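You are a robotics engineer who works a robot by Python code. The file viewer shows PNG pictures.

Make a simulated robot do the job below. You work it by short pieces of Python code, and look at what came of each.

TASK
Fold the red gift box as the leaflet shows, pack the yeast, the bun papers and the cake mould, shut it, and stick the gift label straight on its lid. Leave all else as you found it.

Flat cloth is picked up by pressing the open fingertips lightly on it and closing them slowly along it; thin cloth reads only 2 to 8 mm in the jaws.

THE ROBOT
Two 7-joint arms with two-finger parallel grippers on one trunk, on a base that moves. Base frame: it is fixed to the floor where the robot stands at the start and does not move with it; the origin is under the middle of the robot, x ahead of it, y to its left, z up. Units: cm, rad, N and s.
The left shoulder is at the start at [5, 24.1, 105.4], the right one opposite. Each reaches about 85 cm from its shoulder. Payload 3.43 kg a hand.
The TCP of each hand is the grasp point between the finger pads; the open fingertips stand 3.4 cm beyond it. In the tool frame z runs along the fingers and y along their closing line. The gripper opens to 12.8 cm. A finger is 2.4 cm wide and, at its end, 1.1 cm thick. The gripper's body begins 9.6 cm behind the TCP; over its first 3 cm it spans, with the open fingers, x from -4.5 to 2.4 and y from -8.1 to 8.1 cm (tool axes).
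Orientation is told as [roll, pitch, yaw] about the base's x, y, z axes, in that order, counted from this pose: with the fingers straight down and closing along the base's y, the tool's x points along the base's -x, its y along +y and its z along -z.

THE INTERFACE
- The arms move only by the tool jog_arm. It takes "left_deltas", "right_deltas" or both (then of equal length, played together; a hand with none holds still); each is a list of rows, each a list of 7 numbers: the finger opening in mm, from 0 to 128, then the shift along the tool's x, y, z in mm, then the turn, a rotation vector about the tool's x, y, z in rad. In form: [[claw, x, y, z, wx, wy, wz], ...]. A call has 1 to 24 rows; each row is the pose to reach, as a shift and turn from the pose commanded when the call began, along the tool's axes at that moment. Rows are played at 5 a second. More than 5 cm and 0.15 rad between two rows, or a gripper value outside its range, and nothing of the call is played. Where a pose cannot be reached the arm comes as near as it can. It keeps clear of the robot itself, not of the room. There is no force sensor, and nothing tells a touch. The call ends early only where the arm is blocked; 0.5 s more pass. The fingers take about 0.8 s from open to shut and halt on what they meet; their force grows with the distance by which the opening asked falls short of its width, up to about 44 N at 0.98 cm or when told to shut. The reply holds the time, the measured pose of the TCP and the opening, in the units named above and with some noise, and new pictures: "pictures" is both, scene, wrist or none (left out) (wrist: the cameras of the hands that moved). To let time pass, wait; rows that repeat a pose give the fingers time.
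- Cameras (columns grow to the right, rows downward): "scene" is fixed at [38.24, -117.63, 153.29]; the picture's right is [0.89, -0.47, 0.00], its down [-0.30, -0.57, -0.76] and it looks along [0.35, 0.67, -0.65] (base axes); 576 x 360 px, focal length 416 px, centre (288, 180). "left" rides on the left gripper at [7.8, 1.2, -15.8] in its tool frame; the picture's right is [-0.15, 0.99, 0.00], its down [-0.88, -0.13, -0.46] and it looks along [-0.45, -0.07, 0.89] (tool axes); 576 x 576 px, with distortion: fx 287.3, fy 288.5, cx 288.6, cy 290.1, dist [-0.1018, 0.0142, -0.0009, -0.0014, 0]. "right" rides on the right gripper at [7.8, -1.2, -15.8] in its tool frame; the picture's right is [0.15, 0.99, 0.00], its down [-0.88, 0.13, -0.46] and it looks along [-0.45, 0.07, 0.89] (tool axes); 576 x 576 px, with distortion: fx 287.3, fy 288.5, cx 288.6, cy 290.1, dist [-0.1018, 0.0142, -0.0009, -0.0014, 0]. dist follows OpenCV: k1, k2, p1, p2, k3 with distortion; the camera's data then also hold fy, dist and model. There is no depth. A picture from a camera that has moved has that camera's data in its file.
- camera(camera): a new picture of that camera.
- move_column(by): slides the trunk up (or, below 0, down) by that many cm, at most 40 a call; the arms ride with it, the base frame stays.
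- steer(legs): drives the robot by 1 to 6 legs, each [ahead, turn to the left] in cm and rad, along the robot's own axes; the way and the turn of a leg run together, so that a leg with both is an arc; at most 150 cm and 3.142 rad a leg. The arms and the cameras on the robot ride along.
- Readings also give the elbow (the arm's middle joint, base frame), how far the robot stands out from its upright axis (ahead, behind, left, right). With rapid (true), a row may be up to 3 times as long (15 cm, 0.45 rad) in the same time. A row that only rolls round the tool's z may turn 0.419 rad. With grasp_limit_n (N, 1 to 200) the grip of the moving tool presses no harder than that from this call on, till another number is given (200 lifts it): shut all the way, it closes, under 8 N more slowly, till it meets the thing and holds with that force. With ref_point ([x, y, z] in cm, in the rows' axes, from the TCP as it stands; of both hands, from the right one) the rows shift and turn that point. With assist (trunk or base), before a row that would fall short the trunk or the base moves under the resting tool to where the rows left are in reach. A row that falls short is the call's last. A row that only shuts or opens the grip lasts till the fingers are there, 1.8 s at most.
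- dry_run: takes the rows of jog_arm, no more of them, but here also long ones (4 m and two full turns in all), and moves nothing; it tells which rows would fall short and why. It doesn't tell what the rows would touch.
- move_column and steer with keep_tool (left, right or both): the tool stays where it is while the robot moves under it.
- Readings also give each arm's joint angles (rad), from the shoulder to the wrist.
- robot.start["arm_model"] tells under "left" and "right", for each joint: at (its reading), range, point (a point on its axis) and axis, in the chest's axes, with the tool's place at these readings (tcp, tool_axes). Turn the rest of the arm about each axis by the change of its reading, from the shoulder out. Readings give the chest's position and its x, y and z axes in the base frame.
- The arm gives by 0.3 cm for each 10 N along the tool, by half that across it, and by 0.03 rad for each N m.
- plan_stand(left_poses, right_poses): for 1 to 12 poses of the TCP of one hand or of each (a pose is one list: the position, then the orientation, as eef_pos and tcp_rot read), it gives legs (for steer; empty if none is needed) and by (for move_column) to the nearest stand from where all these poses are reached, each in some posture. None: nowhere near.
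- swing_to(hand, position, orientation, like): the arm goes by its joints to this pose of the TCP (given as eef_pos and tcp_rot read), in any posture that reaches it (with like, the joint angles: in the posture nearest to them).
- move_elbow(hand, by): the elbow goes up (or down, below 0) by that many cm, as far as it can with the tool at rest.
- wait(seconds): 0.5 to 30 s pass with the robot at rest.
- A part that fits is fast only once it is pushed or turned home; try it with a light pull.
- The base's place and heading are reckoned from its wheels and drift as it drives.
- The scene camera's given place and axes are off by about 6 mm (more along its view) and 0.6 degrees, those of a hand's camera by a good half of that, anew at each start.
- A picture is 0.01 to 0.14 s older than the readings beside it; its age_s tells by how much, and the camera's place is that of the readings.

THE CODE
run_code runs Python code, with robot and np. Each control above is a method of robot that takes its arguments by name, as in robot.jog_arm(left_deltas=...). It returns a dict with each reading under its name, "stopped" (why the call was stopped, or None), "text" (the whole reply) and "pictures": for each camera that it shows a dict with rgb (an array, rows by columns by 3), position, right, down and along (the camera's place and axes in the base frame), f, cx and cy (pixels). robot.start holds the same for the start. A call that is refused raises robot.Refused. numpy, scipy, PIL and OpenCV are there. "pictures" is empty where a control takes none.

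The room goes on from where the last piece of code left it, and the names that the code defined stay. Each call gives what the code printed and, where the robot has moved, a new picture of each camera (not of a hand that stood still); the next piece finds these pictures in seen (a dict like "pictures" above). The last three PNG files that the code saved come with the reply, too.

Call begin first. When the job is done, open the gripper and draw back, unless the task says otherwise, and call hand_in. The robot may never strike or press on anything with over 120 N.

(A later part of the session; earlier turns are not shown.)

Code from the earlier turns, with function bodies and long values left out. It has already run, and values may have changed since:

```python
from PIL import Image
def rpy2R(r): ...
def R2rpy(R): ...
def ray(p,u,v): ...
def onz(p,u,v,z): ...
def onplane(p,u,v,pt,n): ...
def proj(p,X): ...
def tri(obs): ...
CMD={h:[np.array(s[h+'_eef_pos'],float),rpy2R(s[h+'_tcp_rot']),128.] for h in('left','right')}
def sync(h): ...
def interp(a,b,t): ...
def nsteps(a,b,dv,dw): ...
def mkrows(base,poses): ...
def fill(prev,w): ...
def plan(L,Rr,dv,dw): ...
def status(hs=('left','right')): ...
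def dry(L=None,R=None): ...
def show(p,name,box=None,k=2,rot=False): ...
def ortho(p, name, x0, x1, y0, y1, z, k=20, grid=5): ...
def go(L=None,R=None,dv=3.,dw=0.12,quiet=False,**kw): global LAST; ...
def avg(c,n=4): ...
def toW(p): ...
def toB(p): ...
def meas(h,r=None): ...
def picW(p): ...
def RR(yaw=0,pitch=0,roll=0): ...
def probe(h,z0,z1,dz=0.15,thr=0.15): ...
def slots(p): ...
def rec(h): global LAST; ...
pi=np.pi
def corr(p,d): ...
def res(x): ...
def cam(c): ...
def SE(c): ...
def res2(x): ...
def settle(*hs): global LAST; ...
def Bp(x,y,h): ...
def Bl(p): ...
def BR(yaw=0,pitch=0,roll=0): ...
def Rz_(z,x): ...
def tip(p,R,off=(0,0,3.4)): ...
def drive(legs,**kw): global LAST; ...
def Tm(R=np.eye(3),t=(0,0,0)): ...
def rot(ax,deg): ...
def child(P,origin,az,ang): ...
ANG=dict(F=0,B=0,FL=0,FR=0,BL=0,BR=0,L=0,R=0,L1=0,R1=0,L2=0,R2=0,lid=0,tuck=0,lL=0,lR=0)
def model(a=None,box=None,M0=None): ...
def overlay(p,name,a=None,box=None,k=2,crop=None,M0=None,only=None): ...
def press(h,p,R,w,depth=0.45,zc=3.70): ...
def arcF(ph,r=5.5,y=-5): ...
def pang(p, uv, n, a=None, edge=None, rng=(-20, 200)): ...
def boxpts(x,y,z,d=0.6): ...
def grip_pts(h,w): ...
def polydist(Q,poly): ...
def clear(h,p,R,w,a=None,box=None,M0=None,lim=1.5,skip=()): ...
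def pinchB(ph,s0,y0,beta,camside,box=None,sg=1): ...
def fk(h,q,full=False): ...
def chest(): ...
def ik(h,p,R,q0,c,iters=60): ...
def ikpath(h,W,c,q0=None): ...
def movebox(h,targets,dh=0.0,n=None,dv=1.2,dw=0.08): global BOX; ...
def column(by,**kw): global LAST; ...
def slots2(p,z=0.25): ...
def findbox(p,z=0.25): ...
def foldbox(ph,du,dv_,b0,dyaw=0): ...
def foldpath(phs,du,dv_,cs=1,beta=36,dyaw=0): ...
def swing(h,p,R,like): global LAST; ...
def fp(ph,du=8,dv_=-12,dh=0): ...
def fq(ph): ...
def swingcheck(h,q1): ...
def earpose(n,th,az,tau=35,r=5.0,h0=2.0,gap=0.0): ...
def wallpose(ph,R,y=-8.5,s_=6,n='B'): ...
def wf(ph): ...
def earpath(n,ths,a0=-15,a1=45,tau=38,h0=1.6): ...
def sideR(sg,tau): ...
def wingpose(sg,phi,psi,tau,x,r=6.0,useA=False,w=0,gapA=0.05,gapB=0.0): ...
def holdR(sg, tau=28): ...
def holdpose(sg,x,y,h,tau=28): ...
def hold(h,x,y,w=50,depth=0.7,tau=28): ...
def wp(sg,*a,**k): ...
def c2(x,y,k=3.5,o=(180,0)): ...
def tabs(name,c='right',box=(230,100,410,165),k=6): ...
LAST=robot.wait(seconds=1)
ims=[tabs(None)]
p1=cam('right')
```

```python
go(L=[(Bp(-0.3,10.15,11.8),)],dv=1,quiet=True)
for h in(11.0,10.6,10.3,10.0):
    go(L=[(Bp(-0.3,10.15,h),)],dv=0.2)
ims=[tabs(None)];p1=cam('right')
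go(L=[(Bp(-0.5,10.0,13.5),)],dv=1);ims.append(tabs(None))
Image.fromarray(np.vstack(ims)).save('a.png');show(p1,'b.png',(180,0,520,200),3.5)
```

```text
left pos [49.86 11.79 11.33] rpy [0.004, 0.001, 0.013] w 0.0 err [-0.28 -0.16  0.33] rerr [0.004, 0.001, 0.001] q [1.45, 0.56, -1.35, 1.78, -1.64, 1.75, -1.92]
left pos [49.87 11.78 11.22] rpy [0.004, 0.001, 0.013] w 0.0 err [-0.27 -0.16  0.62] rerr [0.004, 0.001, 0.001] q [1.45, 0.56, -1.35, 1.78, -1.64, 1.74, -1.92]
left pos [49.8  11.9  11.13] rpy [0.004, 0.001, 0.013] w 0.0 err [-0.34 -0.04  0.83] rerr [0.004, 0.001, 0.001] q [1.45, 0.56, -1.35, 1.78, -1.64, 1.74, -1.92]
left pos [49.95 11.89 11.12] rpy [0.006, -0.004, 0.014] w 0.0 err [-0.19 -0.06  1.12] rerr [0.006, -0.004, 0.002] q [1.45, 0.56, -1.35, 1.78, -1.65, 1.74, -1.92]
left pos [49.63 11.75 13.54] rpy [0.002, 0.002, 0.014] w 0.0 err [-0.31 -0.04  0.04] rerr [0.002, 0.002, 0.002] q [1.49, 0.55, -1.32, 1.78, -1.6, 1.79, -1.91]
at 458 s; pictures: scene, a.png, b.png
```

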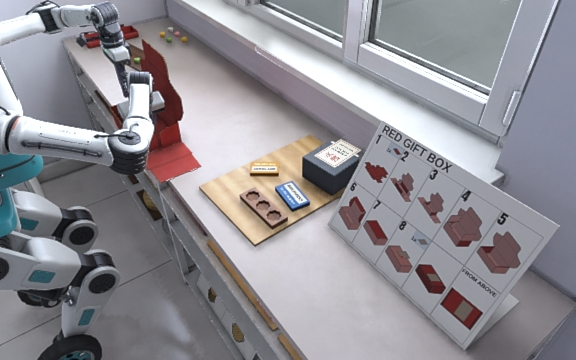

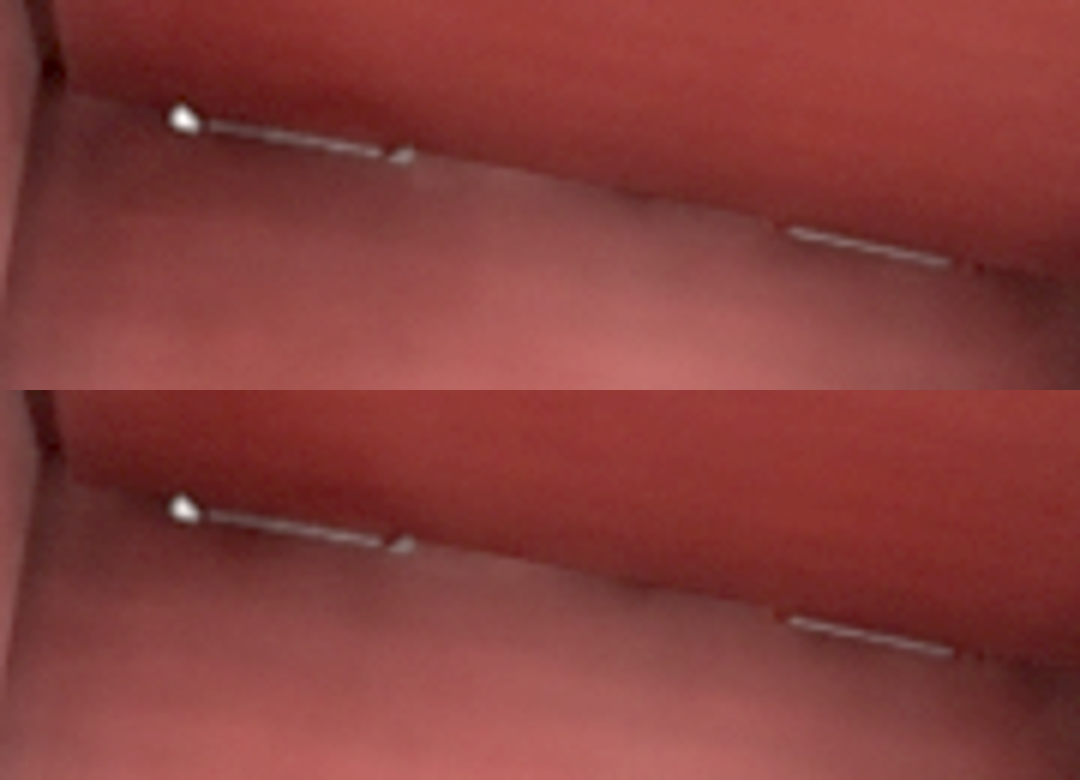

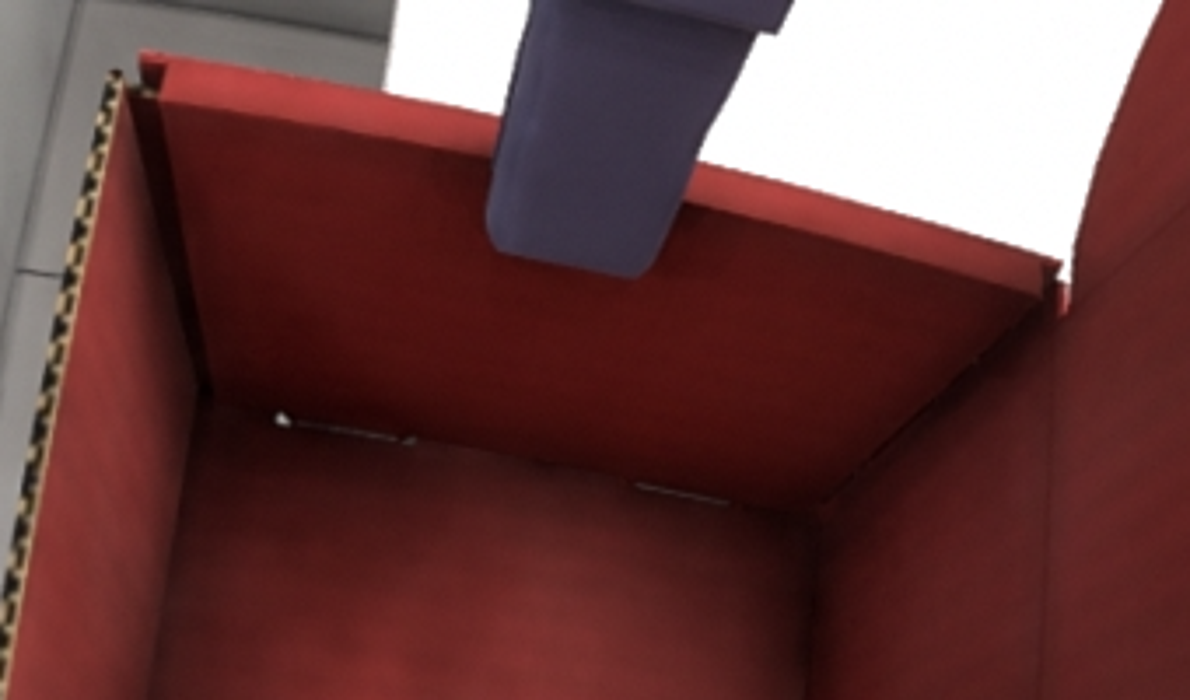

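```python
go(L=[(Bp(-2,14,18),),(Bp(-3,24,18),BR(pi/2),50)],quiet=True)
go(R=[holdpose(-1,-1.8,-1,2),holdpose(-1,-2,-6,11),(Bp(-4,-26,16),holdR(-1),0)],dv=2,quiet=True)
print(clear('left',*holdpose(1,-1.6,1,0.3),50,lim=2.5))
go(L=[holdpose(1,-2,7,12)+(50,),holdpose(1,-1.8,2,5)],dv=2,quiet=True);settle('left')
pl=cam('left');b=findbox(pl);overlay(pl,'a.png',k=2,crop=(0,0,576,380))
```

```text
{'f+:table': 0.5, 'f+:bot': 0.0, 'f+:F': 1.4, 'f-:table': 0.3, 'f-:bot': 0.0, 'body:lid': 1.0, 'body:lL': 1.3, 'body:L': 2.5, 'body:L1': 2.2, 'body:L2': 2.3}
slots [0, 1] [50.762, 1.886, 0.006]
at 470 s; pictures: scene, right, left, a.png
```

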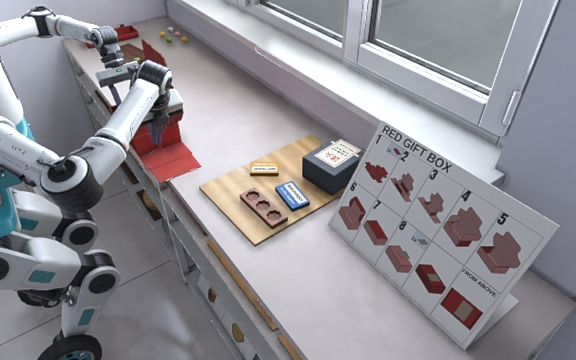

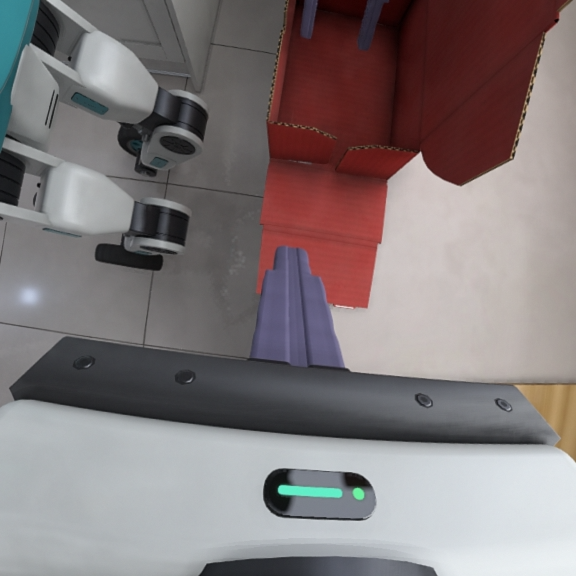

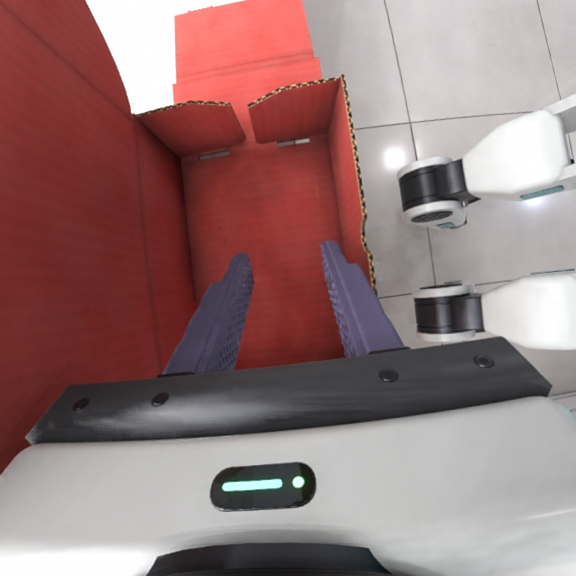

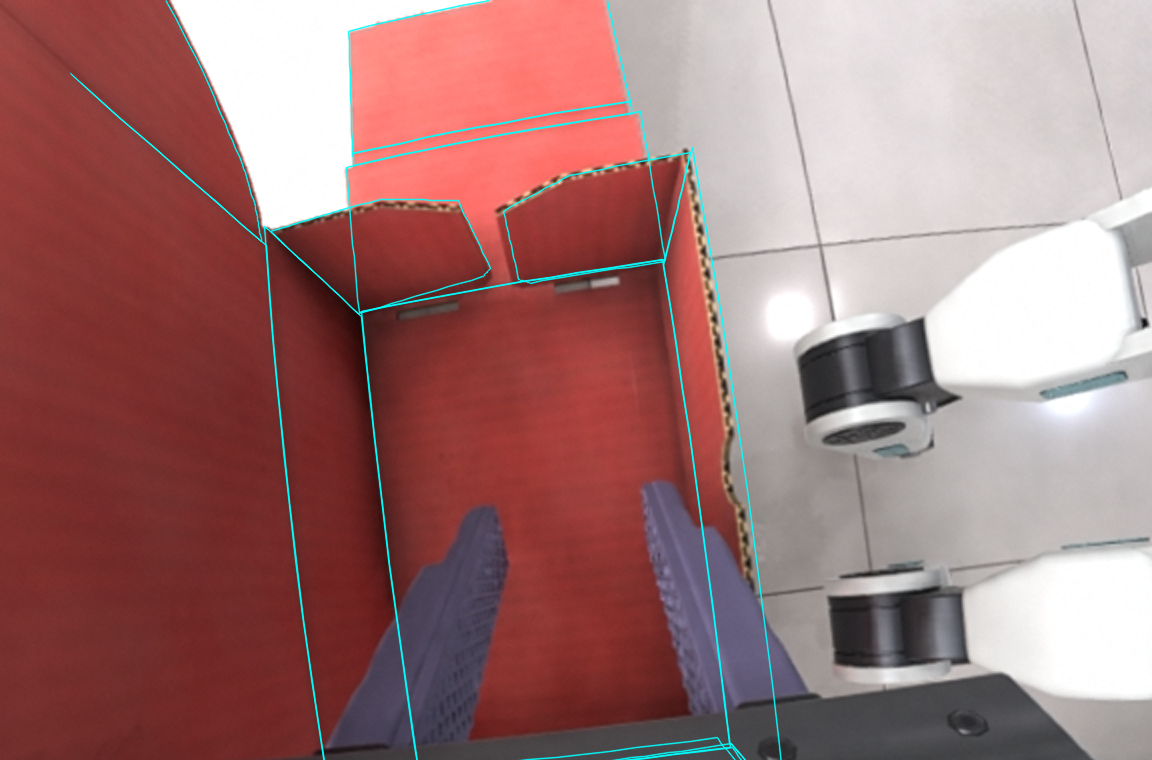

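```python
BOX=np.array([50.68,1.85,0.008])
hold('left',-1.6,1)
Rs=sideR(-1,42);w0=(Bp(-5.7,-30.3,0.2),Rs,0);print(clear('right',*w0,lim=1.5))
seq=[(3,3,42,-5.7,5.5),(6,6,42,-5.7,5.5),(12,12,42,-5.7,5.5),(20,15,43,-5.6,5.5),(30,16,44,-5.6,5.5),(40,18,45,-5.6,5.6),(50,20,45,-5.4,5.7),(60,22,45,-5.0,5.8),(70,24,45,-4.5,5.9),(78,26,45,-4.0,6),(85,30,45,-3.6,6),(90,34,45,-3.2,6),(90,45,44,-3,6)]
pre=[(Bp(-5.6,-32,9),Rs,0),(Bp(-5.8,-30.6,3),)]
r=dry(R=pre+[w0]+[wp(-1,*a) for a in seq[::3]]+[wp(-1,90,90,25,-3,6,True),wp(-1,90,150,0,-3,6,True)]);assert 'every row' in r['text']
go(R=pre,dv=2.5,quiet=True);settle('right')
go(R=[w0],dv=1)
go(R=[wp(-1,*a) for a in seq],dv=0.9)
an=wingpose(-1,*seq[-1])[1]
overlay(cam('left'),'a.png',an,k=2,crop=(0,0,576,300));overlay(cam('right'),'b.png',an,k=3,crop=(130,130,450,380))
```

```text
left pos [49.13  3.41  3.84] rpy [-0.001, 0.493, 1.572] w 5.0 err [0.06 0.04 0.67] rerr [-0.004, -0.001, -0.006] q [1.33, 0.65, -1.52, 1.82, -1.57, 1.07, -0.46]
{'f+:table': 0.4, 'f+:R2': 1.4, 'f-:table': 0.4}
every row is in reach
right pos [ 45.31 -28.51   0.23] rpy [0.737, -0.003, 0.007] w 0.0 err [ 0.09 -0.02  0.03] rerr [0.004, -0.003, -0.001] q [0.7, 1.28, -1.0, 1.7, -1.08, 1.14, -3.02]
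right pos [47.79 -7.9  15.11] rpy [0.764, -0.001, 0.009] w 0.0 err [ 0.03 -0.1   0.19] rerr [-0.004, -0.001, 0.001] q [1.09, 0.86, -0.98, 1.95, -1.35, 1.25, -2.2]
at 487 s; pictures: scene, right, left, a.png, b.png
```

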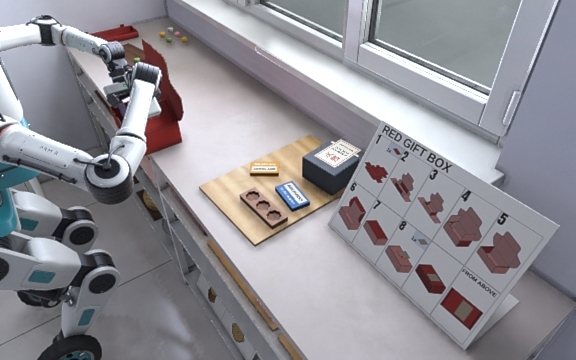

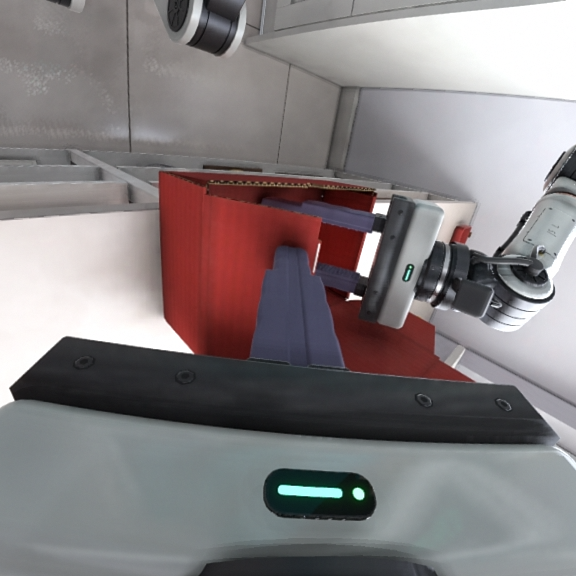

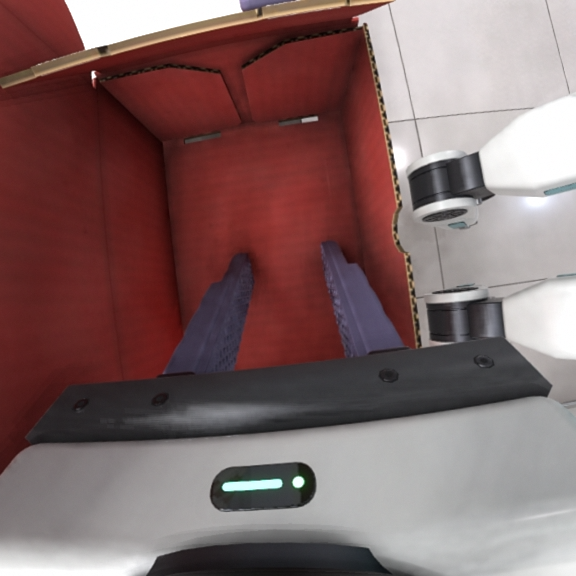

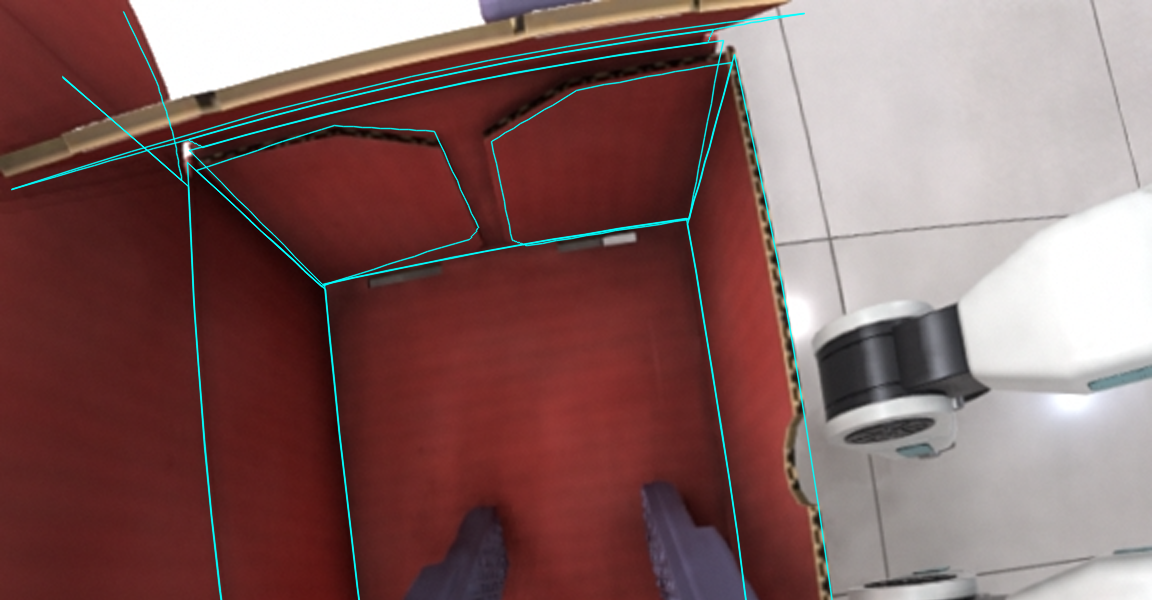

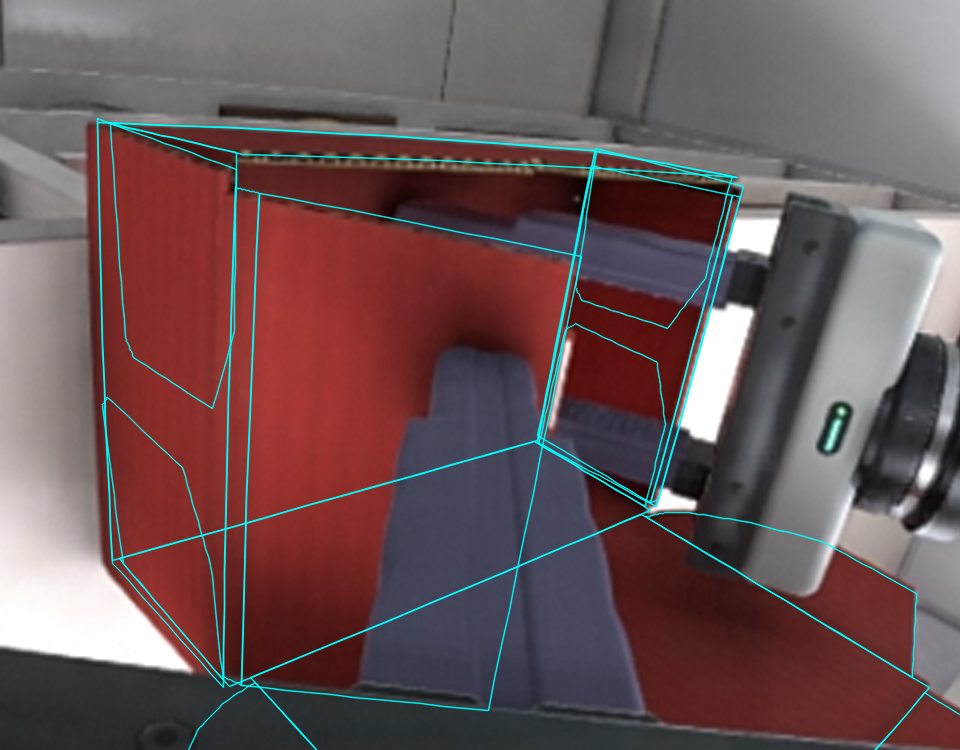

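```python
BOX=np.array([50.68,1.75,0.008])
go(R=[wp(-1,90,45,50,-3,6)]+[wp(-1,90,45,50,-3,6,w=w) for w in(15,30,45,60,76,76)],dv=0.9,quiet=True)
go(R=[wp(-1,90,55,44,-3,6,w=76),wp(-1,90,65,37,-3,6,True,gapA=0.2),wp(-1,90,78,30,-3,6,True),wp(-1,90,90,25,-3,6,True)],dv=0.6,dw=0.06)
overlay(cam('left'),'a.png',wingpose(-1,90,90,25,-3)[1],k=2,crop=(0,0,576,300))
seq=[(100,20),(110,15),(120,10),(130,5),(140,0),(150,0)]
go(R=[wp(-1,90,a,t,-2.5,5.8,True) for a,t in seq],dv=0.5,dw=0.05)
overlay(cam('left'),'b.png',wingpose(-1,90,150,0,-3)[1],k=2,crop=(0,0,576,300))
```

```text
right pos [47.8  -7.94 10.35] rpy [0.436, 0.001, 0.005] w 6.84 err [0.04 0.14 0.2 ] rerr [-0.0, 0.001, -0.003] q [1.22, 0.72, -1.16, 1.92, -1.57, 1.43, -2.02]
right pos [48.42 -7.85  7.03] rpy [-0.007, -0.001, 0.012] w 3.53 err [0.16 0.01 0.27] rerr [-0.007, -0.001, 0.004] q [1.36, 0.45, -1.38, 1.78, -1.73, 1.71, -1.86]
at 494 s; pictures: scene, right, a.png, b.png
```

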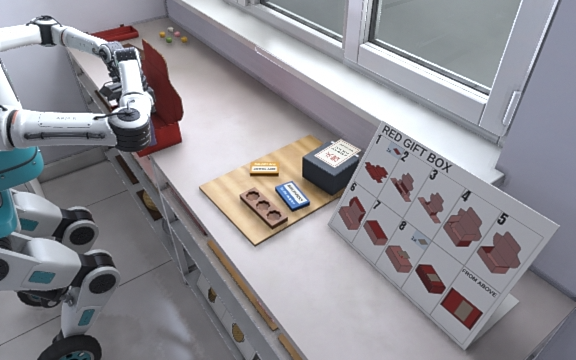

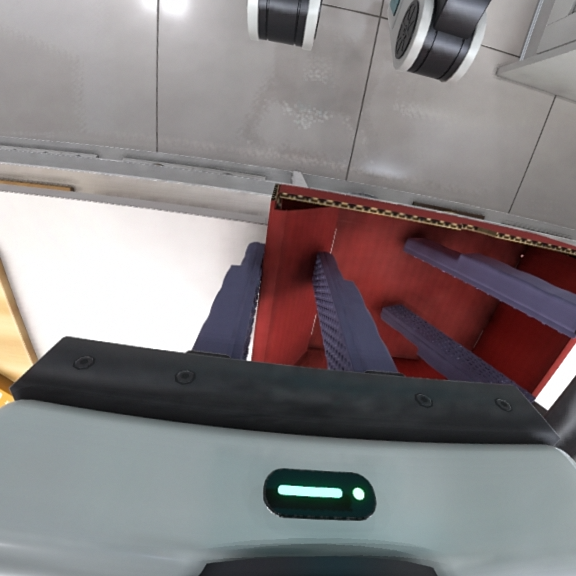

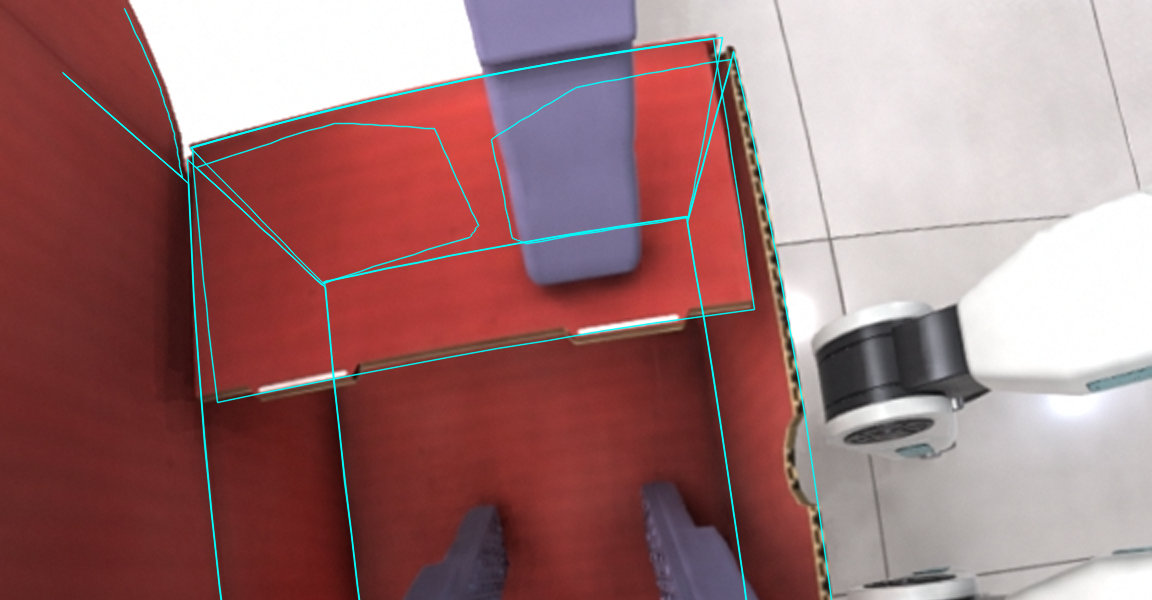

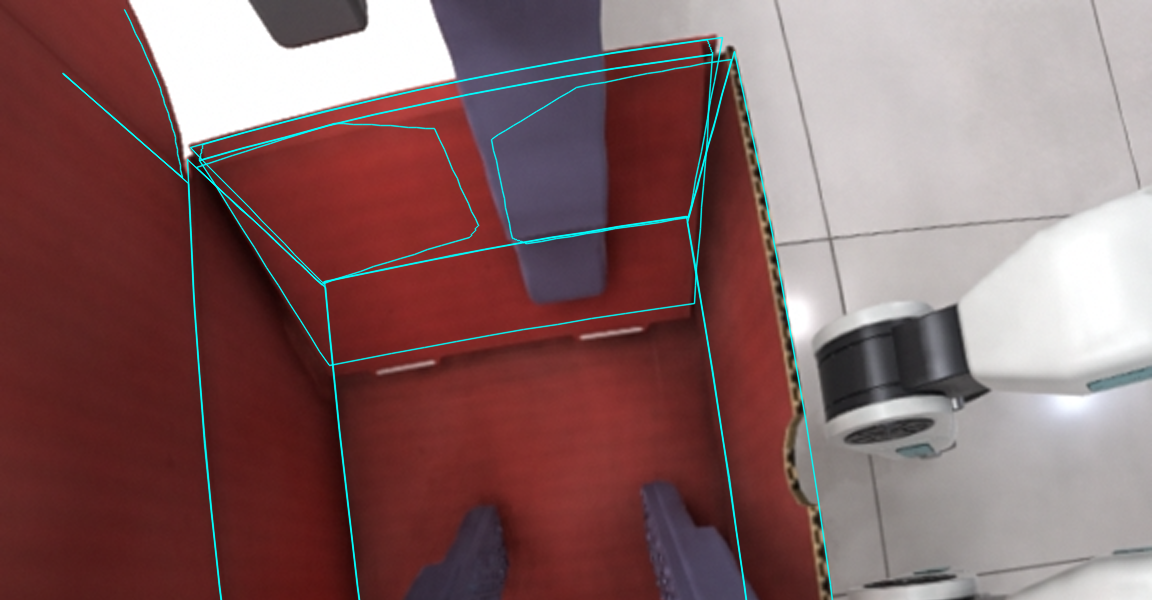

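```python
def tabsL(): return tabs(None,'left',(165,100,345,165))
W=[(Bp(-2.5,-(11.4-w/20),h),None,w) for w,h in((31,6.6),(26,6.5),(21,6.5),(16,6.5),(11,6.55))]
go(R=W+[W[-1]],dv=0.4)
go(R=[(Bp(-2.5,-10.95,6.6),None,0)]*3,dv=0.3);ims=[tabsL()]
Image.fromarray(np.vstack(ims)).save('a.png')
```

```text
right pos [48.47 -8.91  6.97] rpy [0.021, -0.003, 0.005] w 1.8 err [0.2  0.21 0.42] rerr [0.021, -0.003, -0.003] q [1.36, 0.5, -1.37, 1.81, -1.73, 1.69, -1.87]
right pos [48.4  -9.24  7.02] rpy [0.001, -0.004, 0.007] w 0.87 err [ 0.13 -0.02  0.42] rerr [0.001, -0.004, -0.001] q [1.36, 0.49, -1.37, 1.8, -1.73, 1.7, -1.87]
at 496 s; pictures: scene, right, a.png
```

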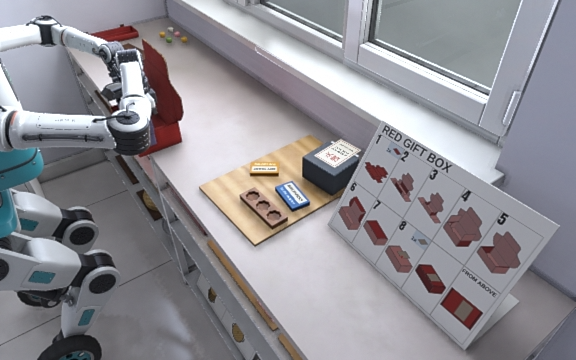

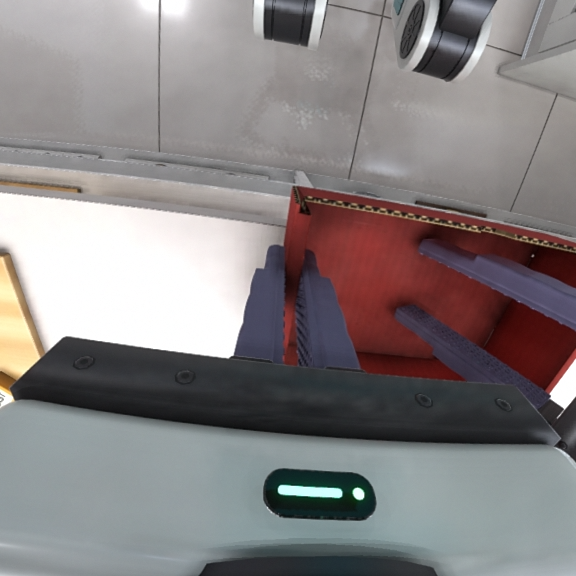

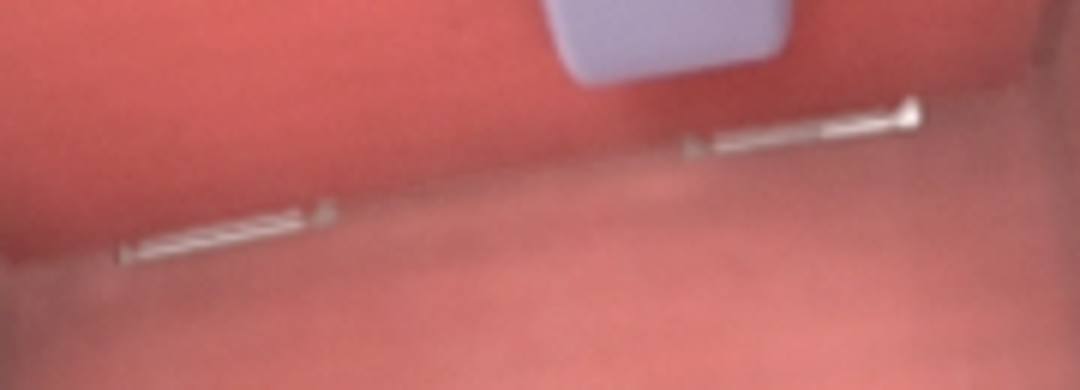

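```python
go(R=[(Bp(-2.4,-10.95,5.85),None,0)]*2,dv=0.2);ims=[]
for w in(5,8,11,15):
    go(R=[(None,None,w)]*3,quiet=w<11)
ims.append(tabsL())
go(R=[(None,None,35)]*3,quiet=True);ims.append(tabsL())
go(R=[(Bp(-1,-10.95,14),None,35)],dv=1.5,quiet=True)
go(R=[(Bp(-0.5,-10.1,13.5),None,0)]*2,quiet=True);settle('right')
go(R=[(Bp(-0.3,-10.1,11.8),BR(0))],dv=1,quiet=True)
for h in(11.2,10.8,10.4,10.1):
    go(R=[(Bp(-0.3,-10.1,h),)],dv=0.2)
p1=cam('left')
go(R=[(Bp(-0.5,-10.0,14),)],dv=1,quiet=True);ims.append(tabsL())
Image.fromarray(np.vstack(ims)).save('a.png');show(p1,'b.png',(56,0,396,200),3.5)
```

```text
right pos [48.39 -9.25  7.01] rpy [-0.004, -0.005, 0.006] w 0.85 err [ 0.03 -0.03  1.16] rerr [-0.004, -0.005, -0.002] q [1.36, 0.49, -1.38, 1.8, -1.73, 1.71, -1.87]
right pos [48.48 -9.35  5.83] rpy [-0.003, -0.002, 0.009] w 1.08 err [ 0.12 -0.13 -0.02] rerr [-0.003, -0.002, 0.001] q [1.35, 0.49, -1.39, 1.8, -1.75, 1.69, -1.87]
right pos [48.55 -9.39  5.77] rpy [-0.003, -0.003, 0.007] w 1.46 err [ 0.18 -0.17 -0.08] rerr [-0.003, -0.003, -0.001] q [1.35, 0.49, -1.39, 1.8, -1.75, 1.69, -1.87]
right pos [50.5  -8.35 11.35] rpy [0.001, -0.002, 0.007] w 0.0 err [0.04 0.   0.15] rerr [0.001, -0.002, -0.001] q [1.52, 0.45, -1.41, 1.7, -1.6, 1.71, -1.91]
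right pos [50.59 -8.41 11.31] rpy [0.001, -0.002, 0.007] w 0.0 err [ 0.13 -0.06  0.51] rerr [0.001, -0.002, -0.001] q [1.51, 0.45, -1.41, 1.7, -1.6, 1.71, -1.91]
right pos [50.48 -8.29 11.14] rpy [0.003, -0.002, 0.005] w 0.0 err [0.02 0.06 0.74] rerr [0.003, -0.002, -0.003] q [1.51, 0.45, -1.41, 1.7, -1.61, 1.7, -1.91]
right pos [50.49 -8.25 11.09] rpy [0.003, -0.001, 0.005] w 0.0 err [0.02 0.1  0.99] rerr [0.003, -0.001, -0.003] q [1.51, 0.45, -1.41, 1.7, -1.61, 1.7, -1.91]
at 510 s; pictures: scene, right, a.png, b.png
```

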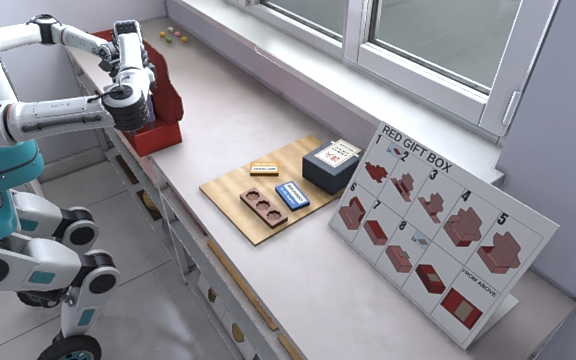

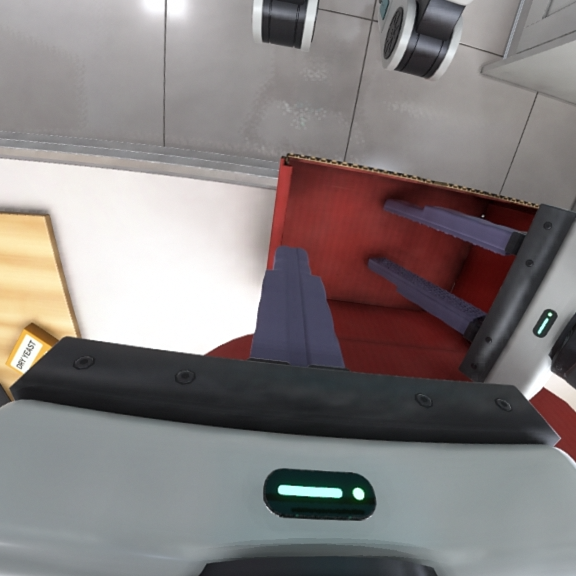

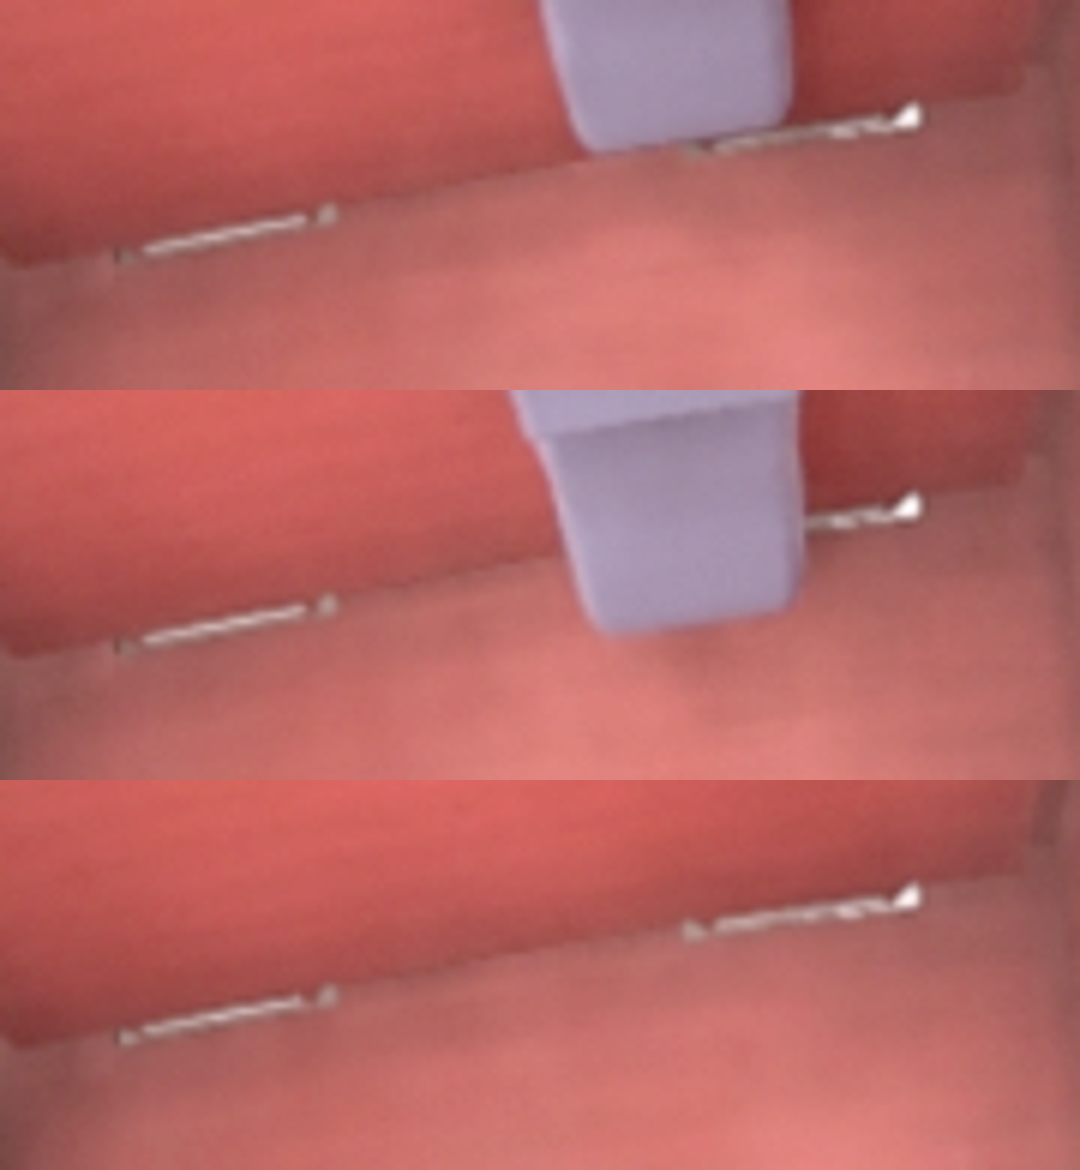

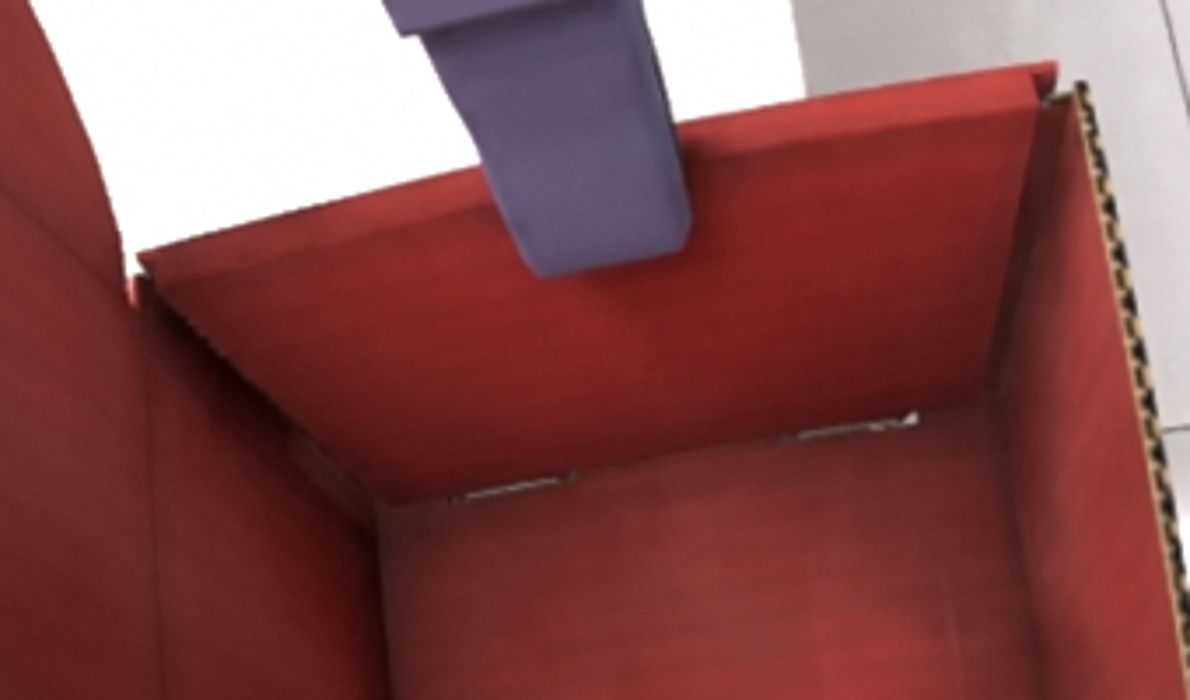

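```python
ANG.update(R=90,R1=100,R2=80,L1=100,L2=80,FR=90,BR=90)
go(L=[holdpose(1,-1.8,1,2),holdpose(1,-2,6,11),(Bp(-6,20,19),holdR(1),50)],dv=2,quiet=True)
go(L=[([42,22,26],RR(pi/2))],quiet=True)
go(R=[(Bp(-1.5,-10.95,14),BR(0),30),(Bp(-1.5,-10.95,8),)],dv=1.5,quiet=True)
go(R=[(None,None,0)],grasp_limit_n=15)
movebox('right',[[57,-13,0]],dh=0.05)
go(R=[(None,None,30),(CMD['right'][0]+[0,0,7],)],quiet=True,grasp_limit_n=200)
go(R=[(Bp(-5,-2,18),BR(0),128)]);settle('right')
pr=cam('right');overlay(pr,'a.png',k=2,crop=(0,0,576,380))
```

```text
right pos [49.36 -9.34  8.26] rpy [0.003, 0.002, 0.008] w 0.84 err [ 0.09 -0.13  0.26] rerr [0.003, 0.002, -0.0] q [1.44, 0.49, -1.43, 1.76, -1.67, 1.66, -1.89]
right pos [ 55.56 -24.09   8.34] rpy [0.002, 0.002, -0.0] w 0.84 err [ 0.06 -0.14  0.34] rerr [0.002, 0.002, -0.0] q [1.44, 0.77, -1.4, 1.6, -1.66, 1.65, -2.33]
right pos [ 51.91 -15.08  18.22] rpy [0.003, 0.005, 0.001] w 12.79 err [-0.09 -0.08  0.22] rerr [0.003, 0.005, 0.001] q [1.67, 0.6, -1.39, 1.67, -1.46, 1.8, -2.05]
at 526 s; pictures: scene, right, left, a.png
```

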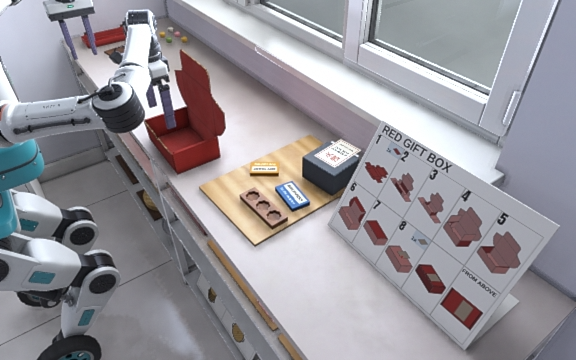

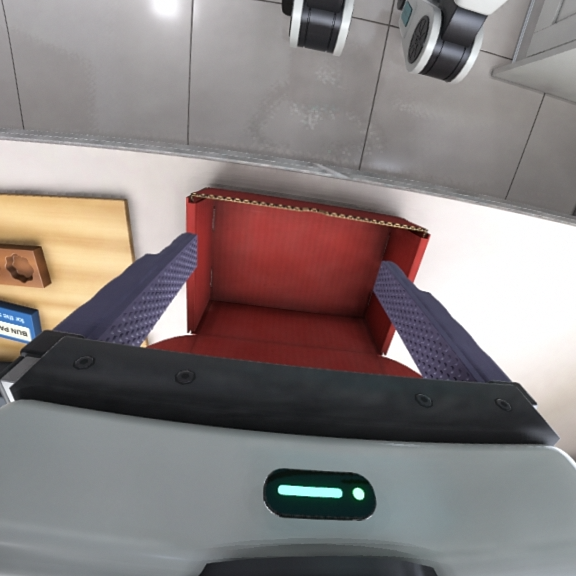

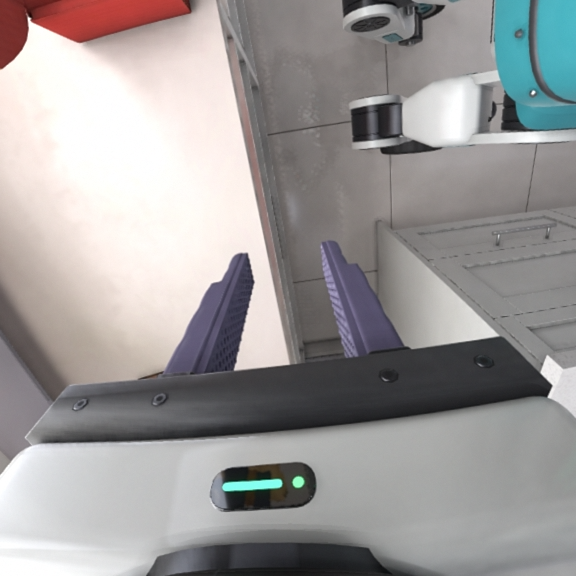

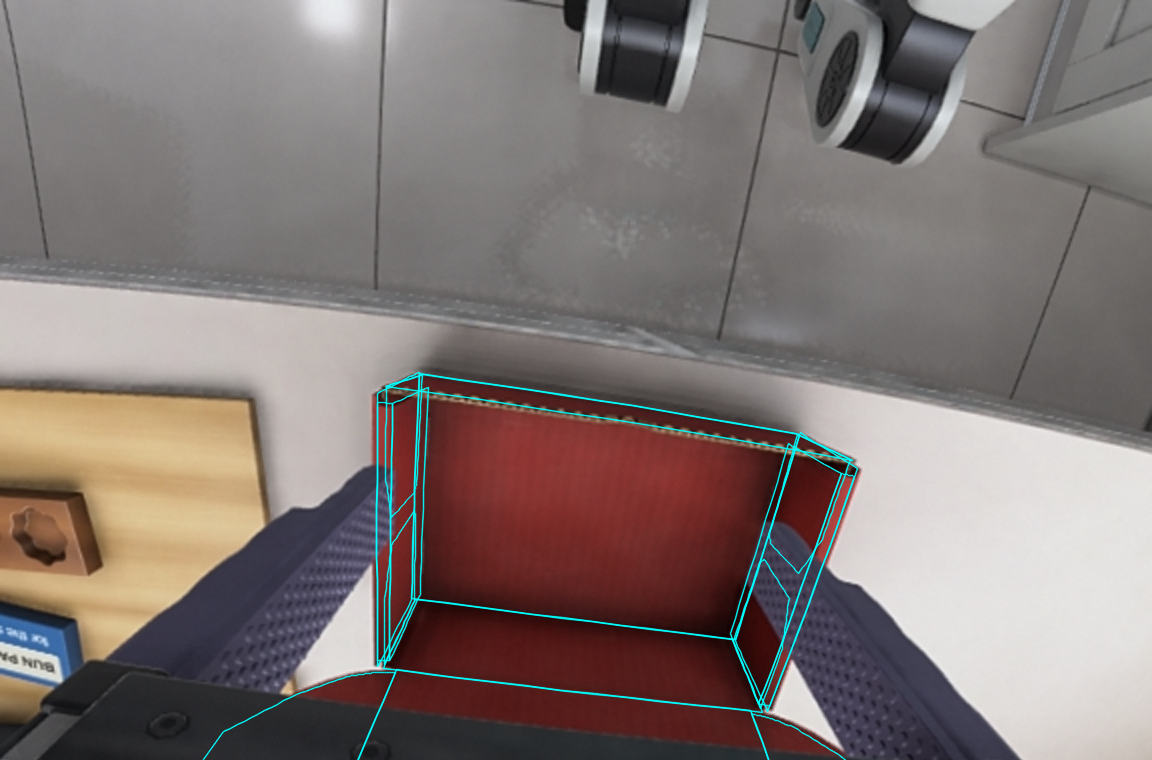

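```python
go(L=[([41,20,24],RR(pi/2),60)],R=[([41,-20,24],RR(-pi/2),60)],quiet=True)
column(8);print(toW(LAST['left_elbow']),toW(LAST['right_elbow']))
drive([[0,-1.1],[19,0],[0,1.1]])
print(LAST['stands out']);status()
```

```text
None [ 5.37 -0.07 40.18] [-31.3, 8.8]
[30.21 46.61 47.76] [ 30.46 -46.62  47.39]
None [16.44, -14.21, 0.139] [ 14.54 -16.15]
[42.5, 28.0, 53.1, 53.0]
left pos [49.98  4.74 32.05] rpy [0.002, -0.002, 1.584] w 6.03 err [0. 0. 0.] rerr [0.0, 0.0, 0.0] q [1.92, 0.89, -1.44, 2.06, -1.17, 1.82, -0.34]
right pos [ 50.79 -35.54  31.93] rpy [0.0, -0.001, -1.548] w 5.94 err [0. 0. 0.] rerr [0.0, 0.0, 0.0] q [1.9, 0.88, -1.41, 2.06, -1.18, 1.83, -0.33]
at 540 s; pictures: scene, right, left
```

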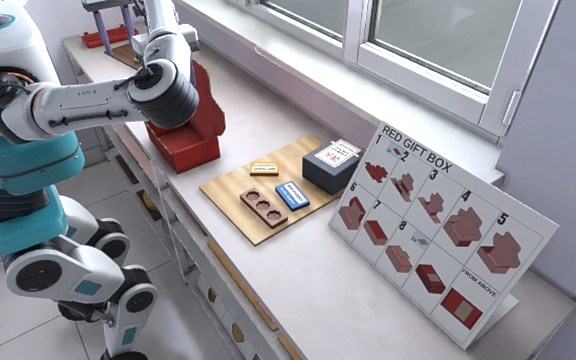

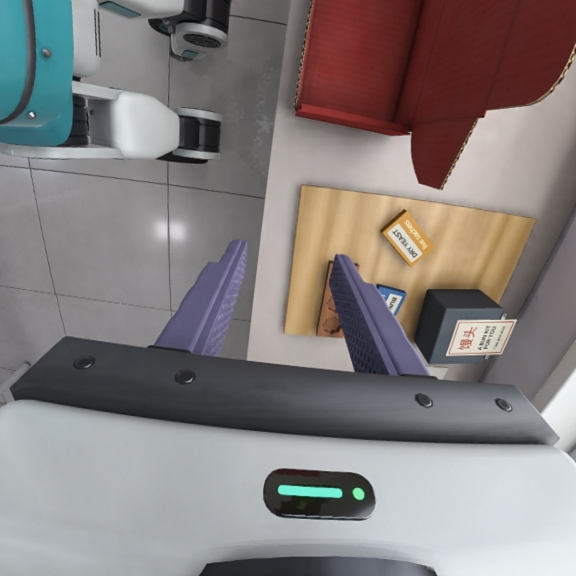

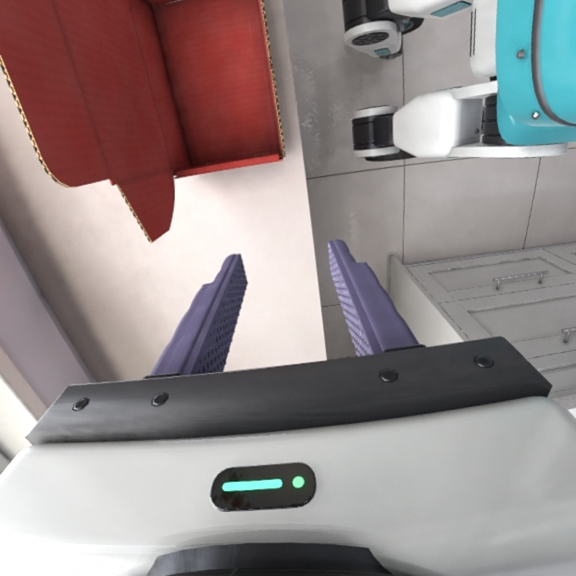

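```python
column(-8)
V=[]
for pos,R in [([66,-50,16],RR(-pi/2)),([66,-50,14],RR(-pi)),([78,-52,24],RR(-pi,0.45)),([80,-52,22],Rz_([0.45,0,-0.9],[0,1,0]))]:
    r=dry(R=[(pos,R)])
    if 'every row' in r['text']:
        go(R=[(pos,R,128)],quiet=True);settle('right');V.append(avg('right',2))
for i,p in enumerate(V[:3]): show(p,'abc'[i]+'.png',(0,0,576,380),2.2)
```

```text
None [ 14.43 -16.2   32.26] [-23.2, 16.9]
every row is in reach
every row is in reach
every row is in reach
every row is in reach
at 554 s; pictures: scene, right, left, a.png, b.png, c.png
```

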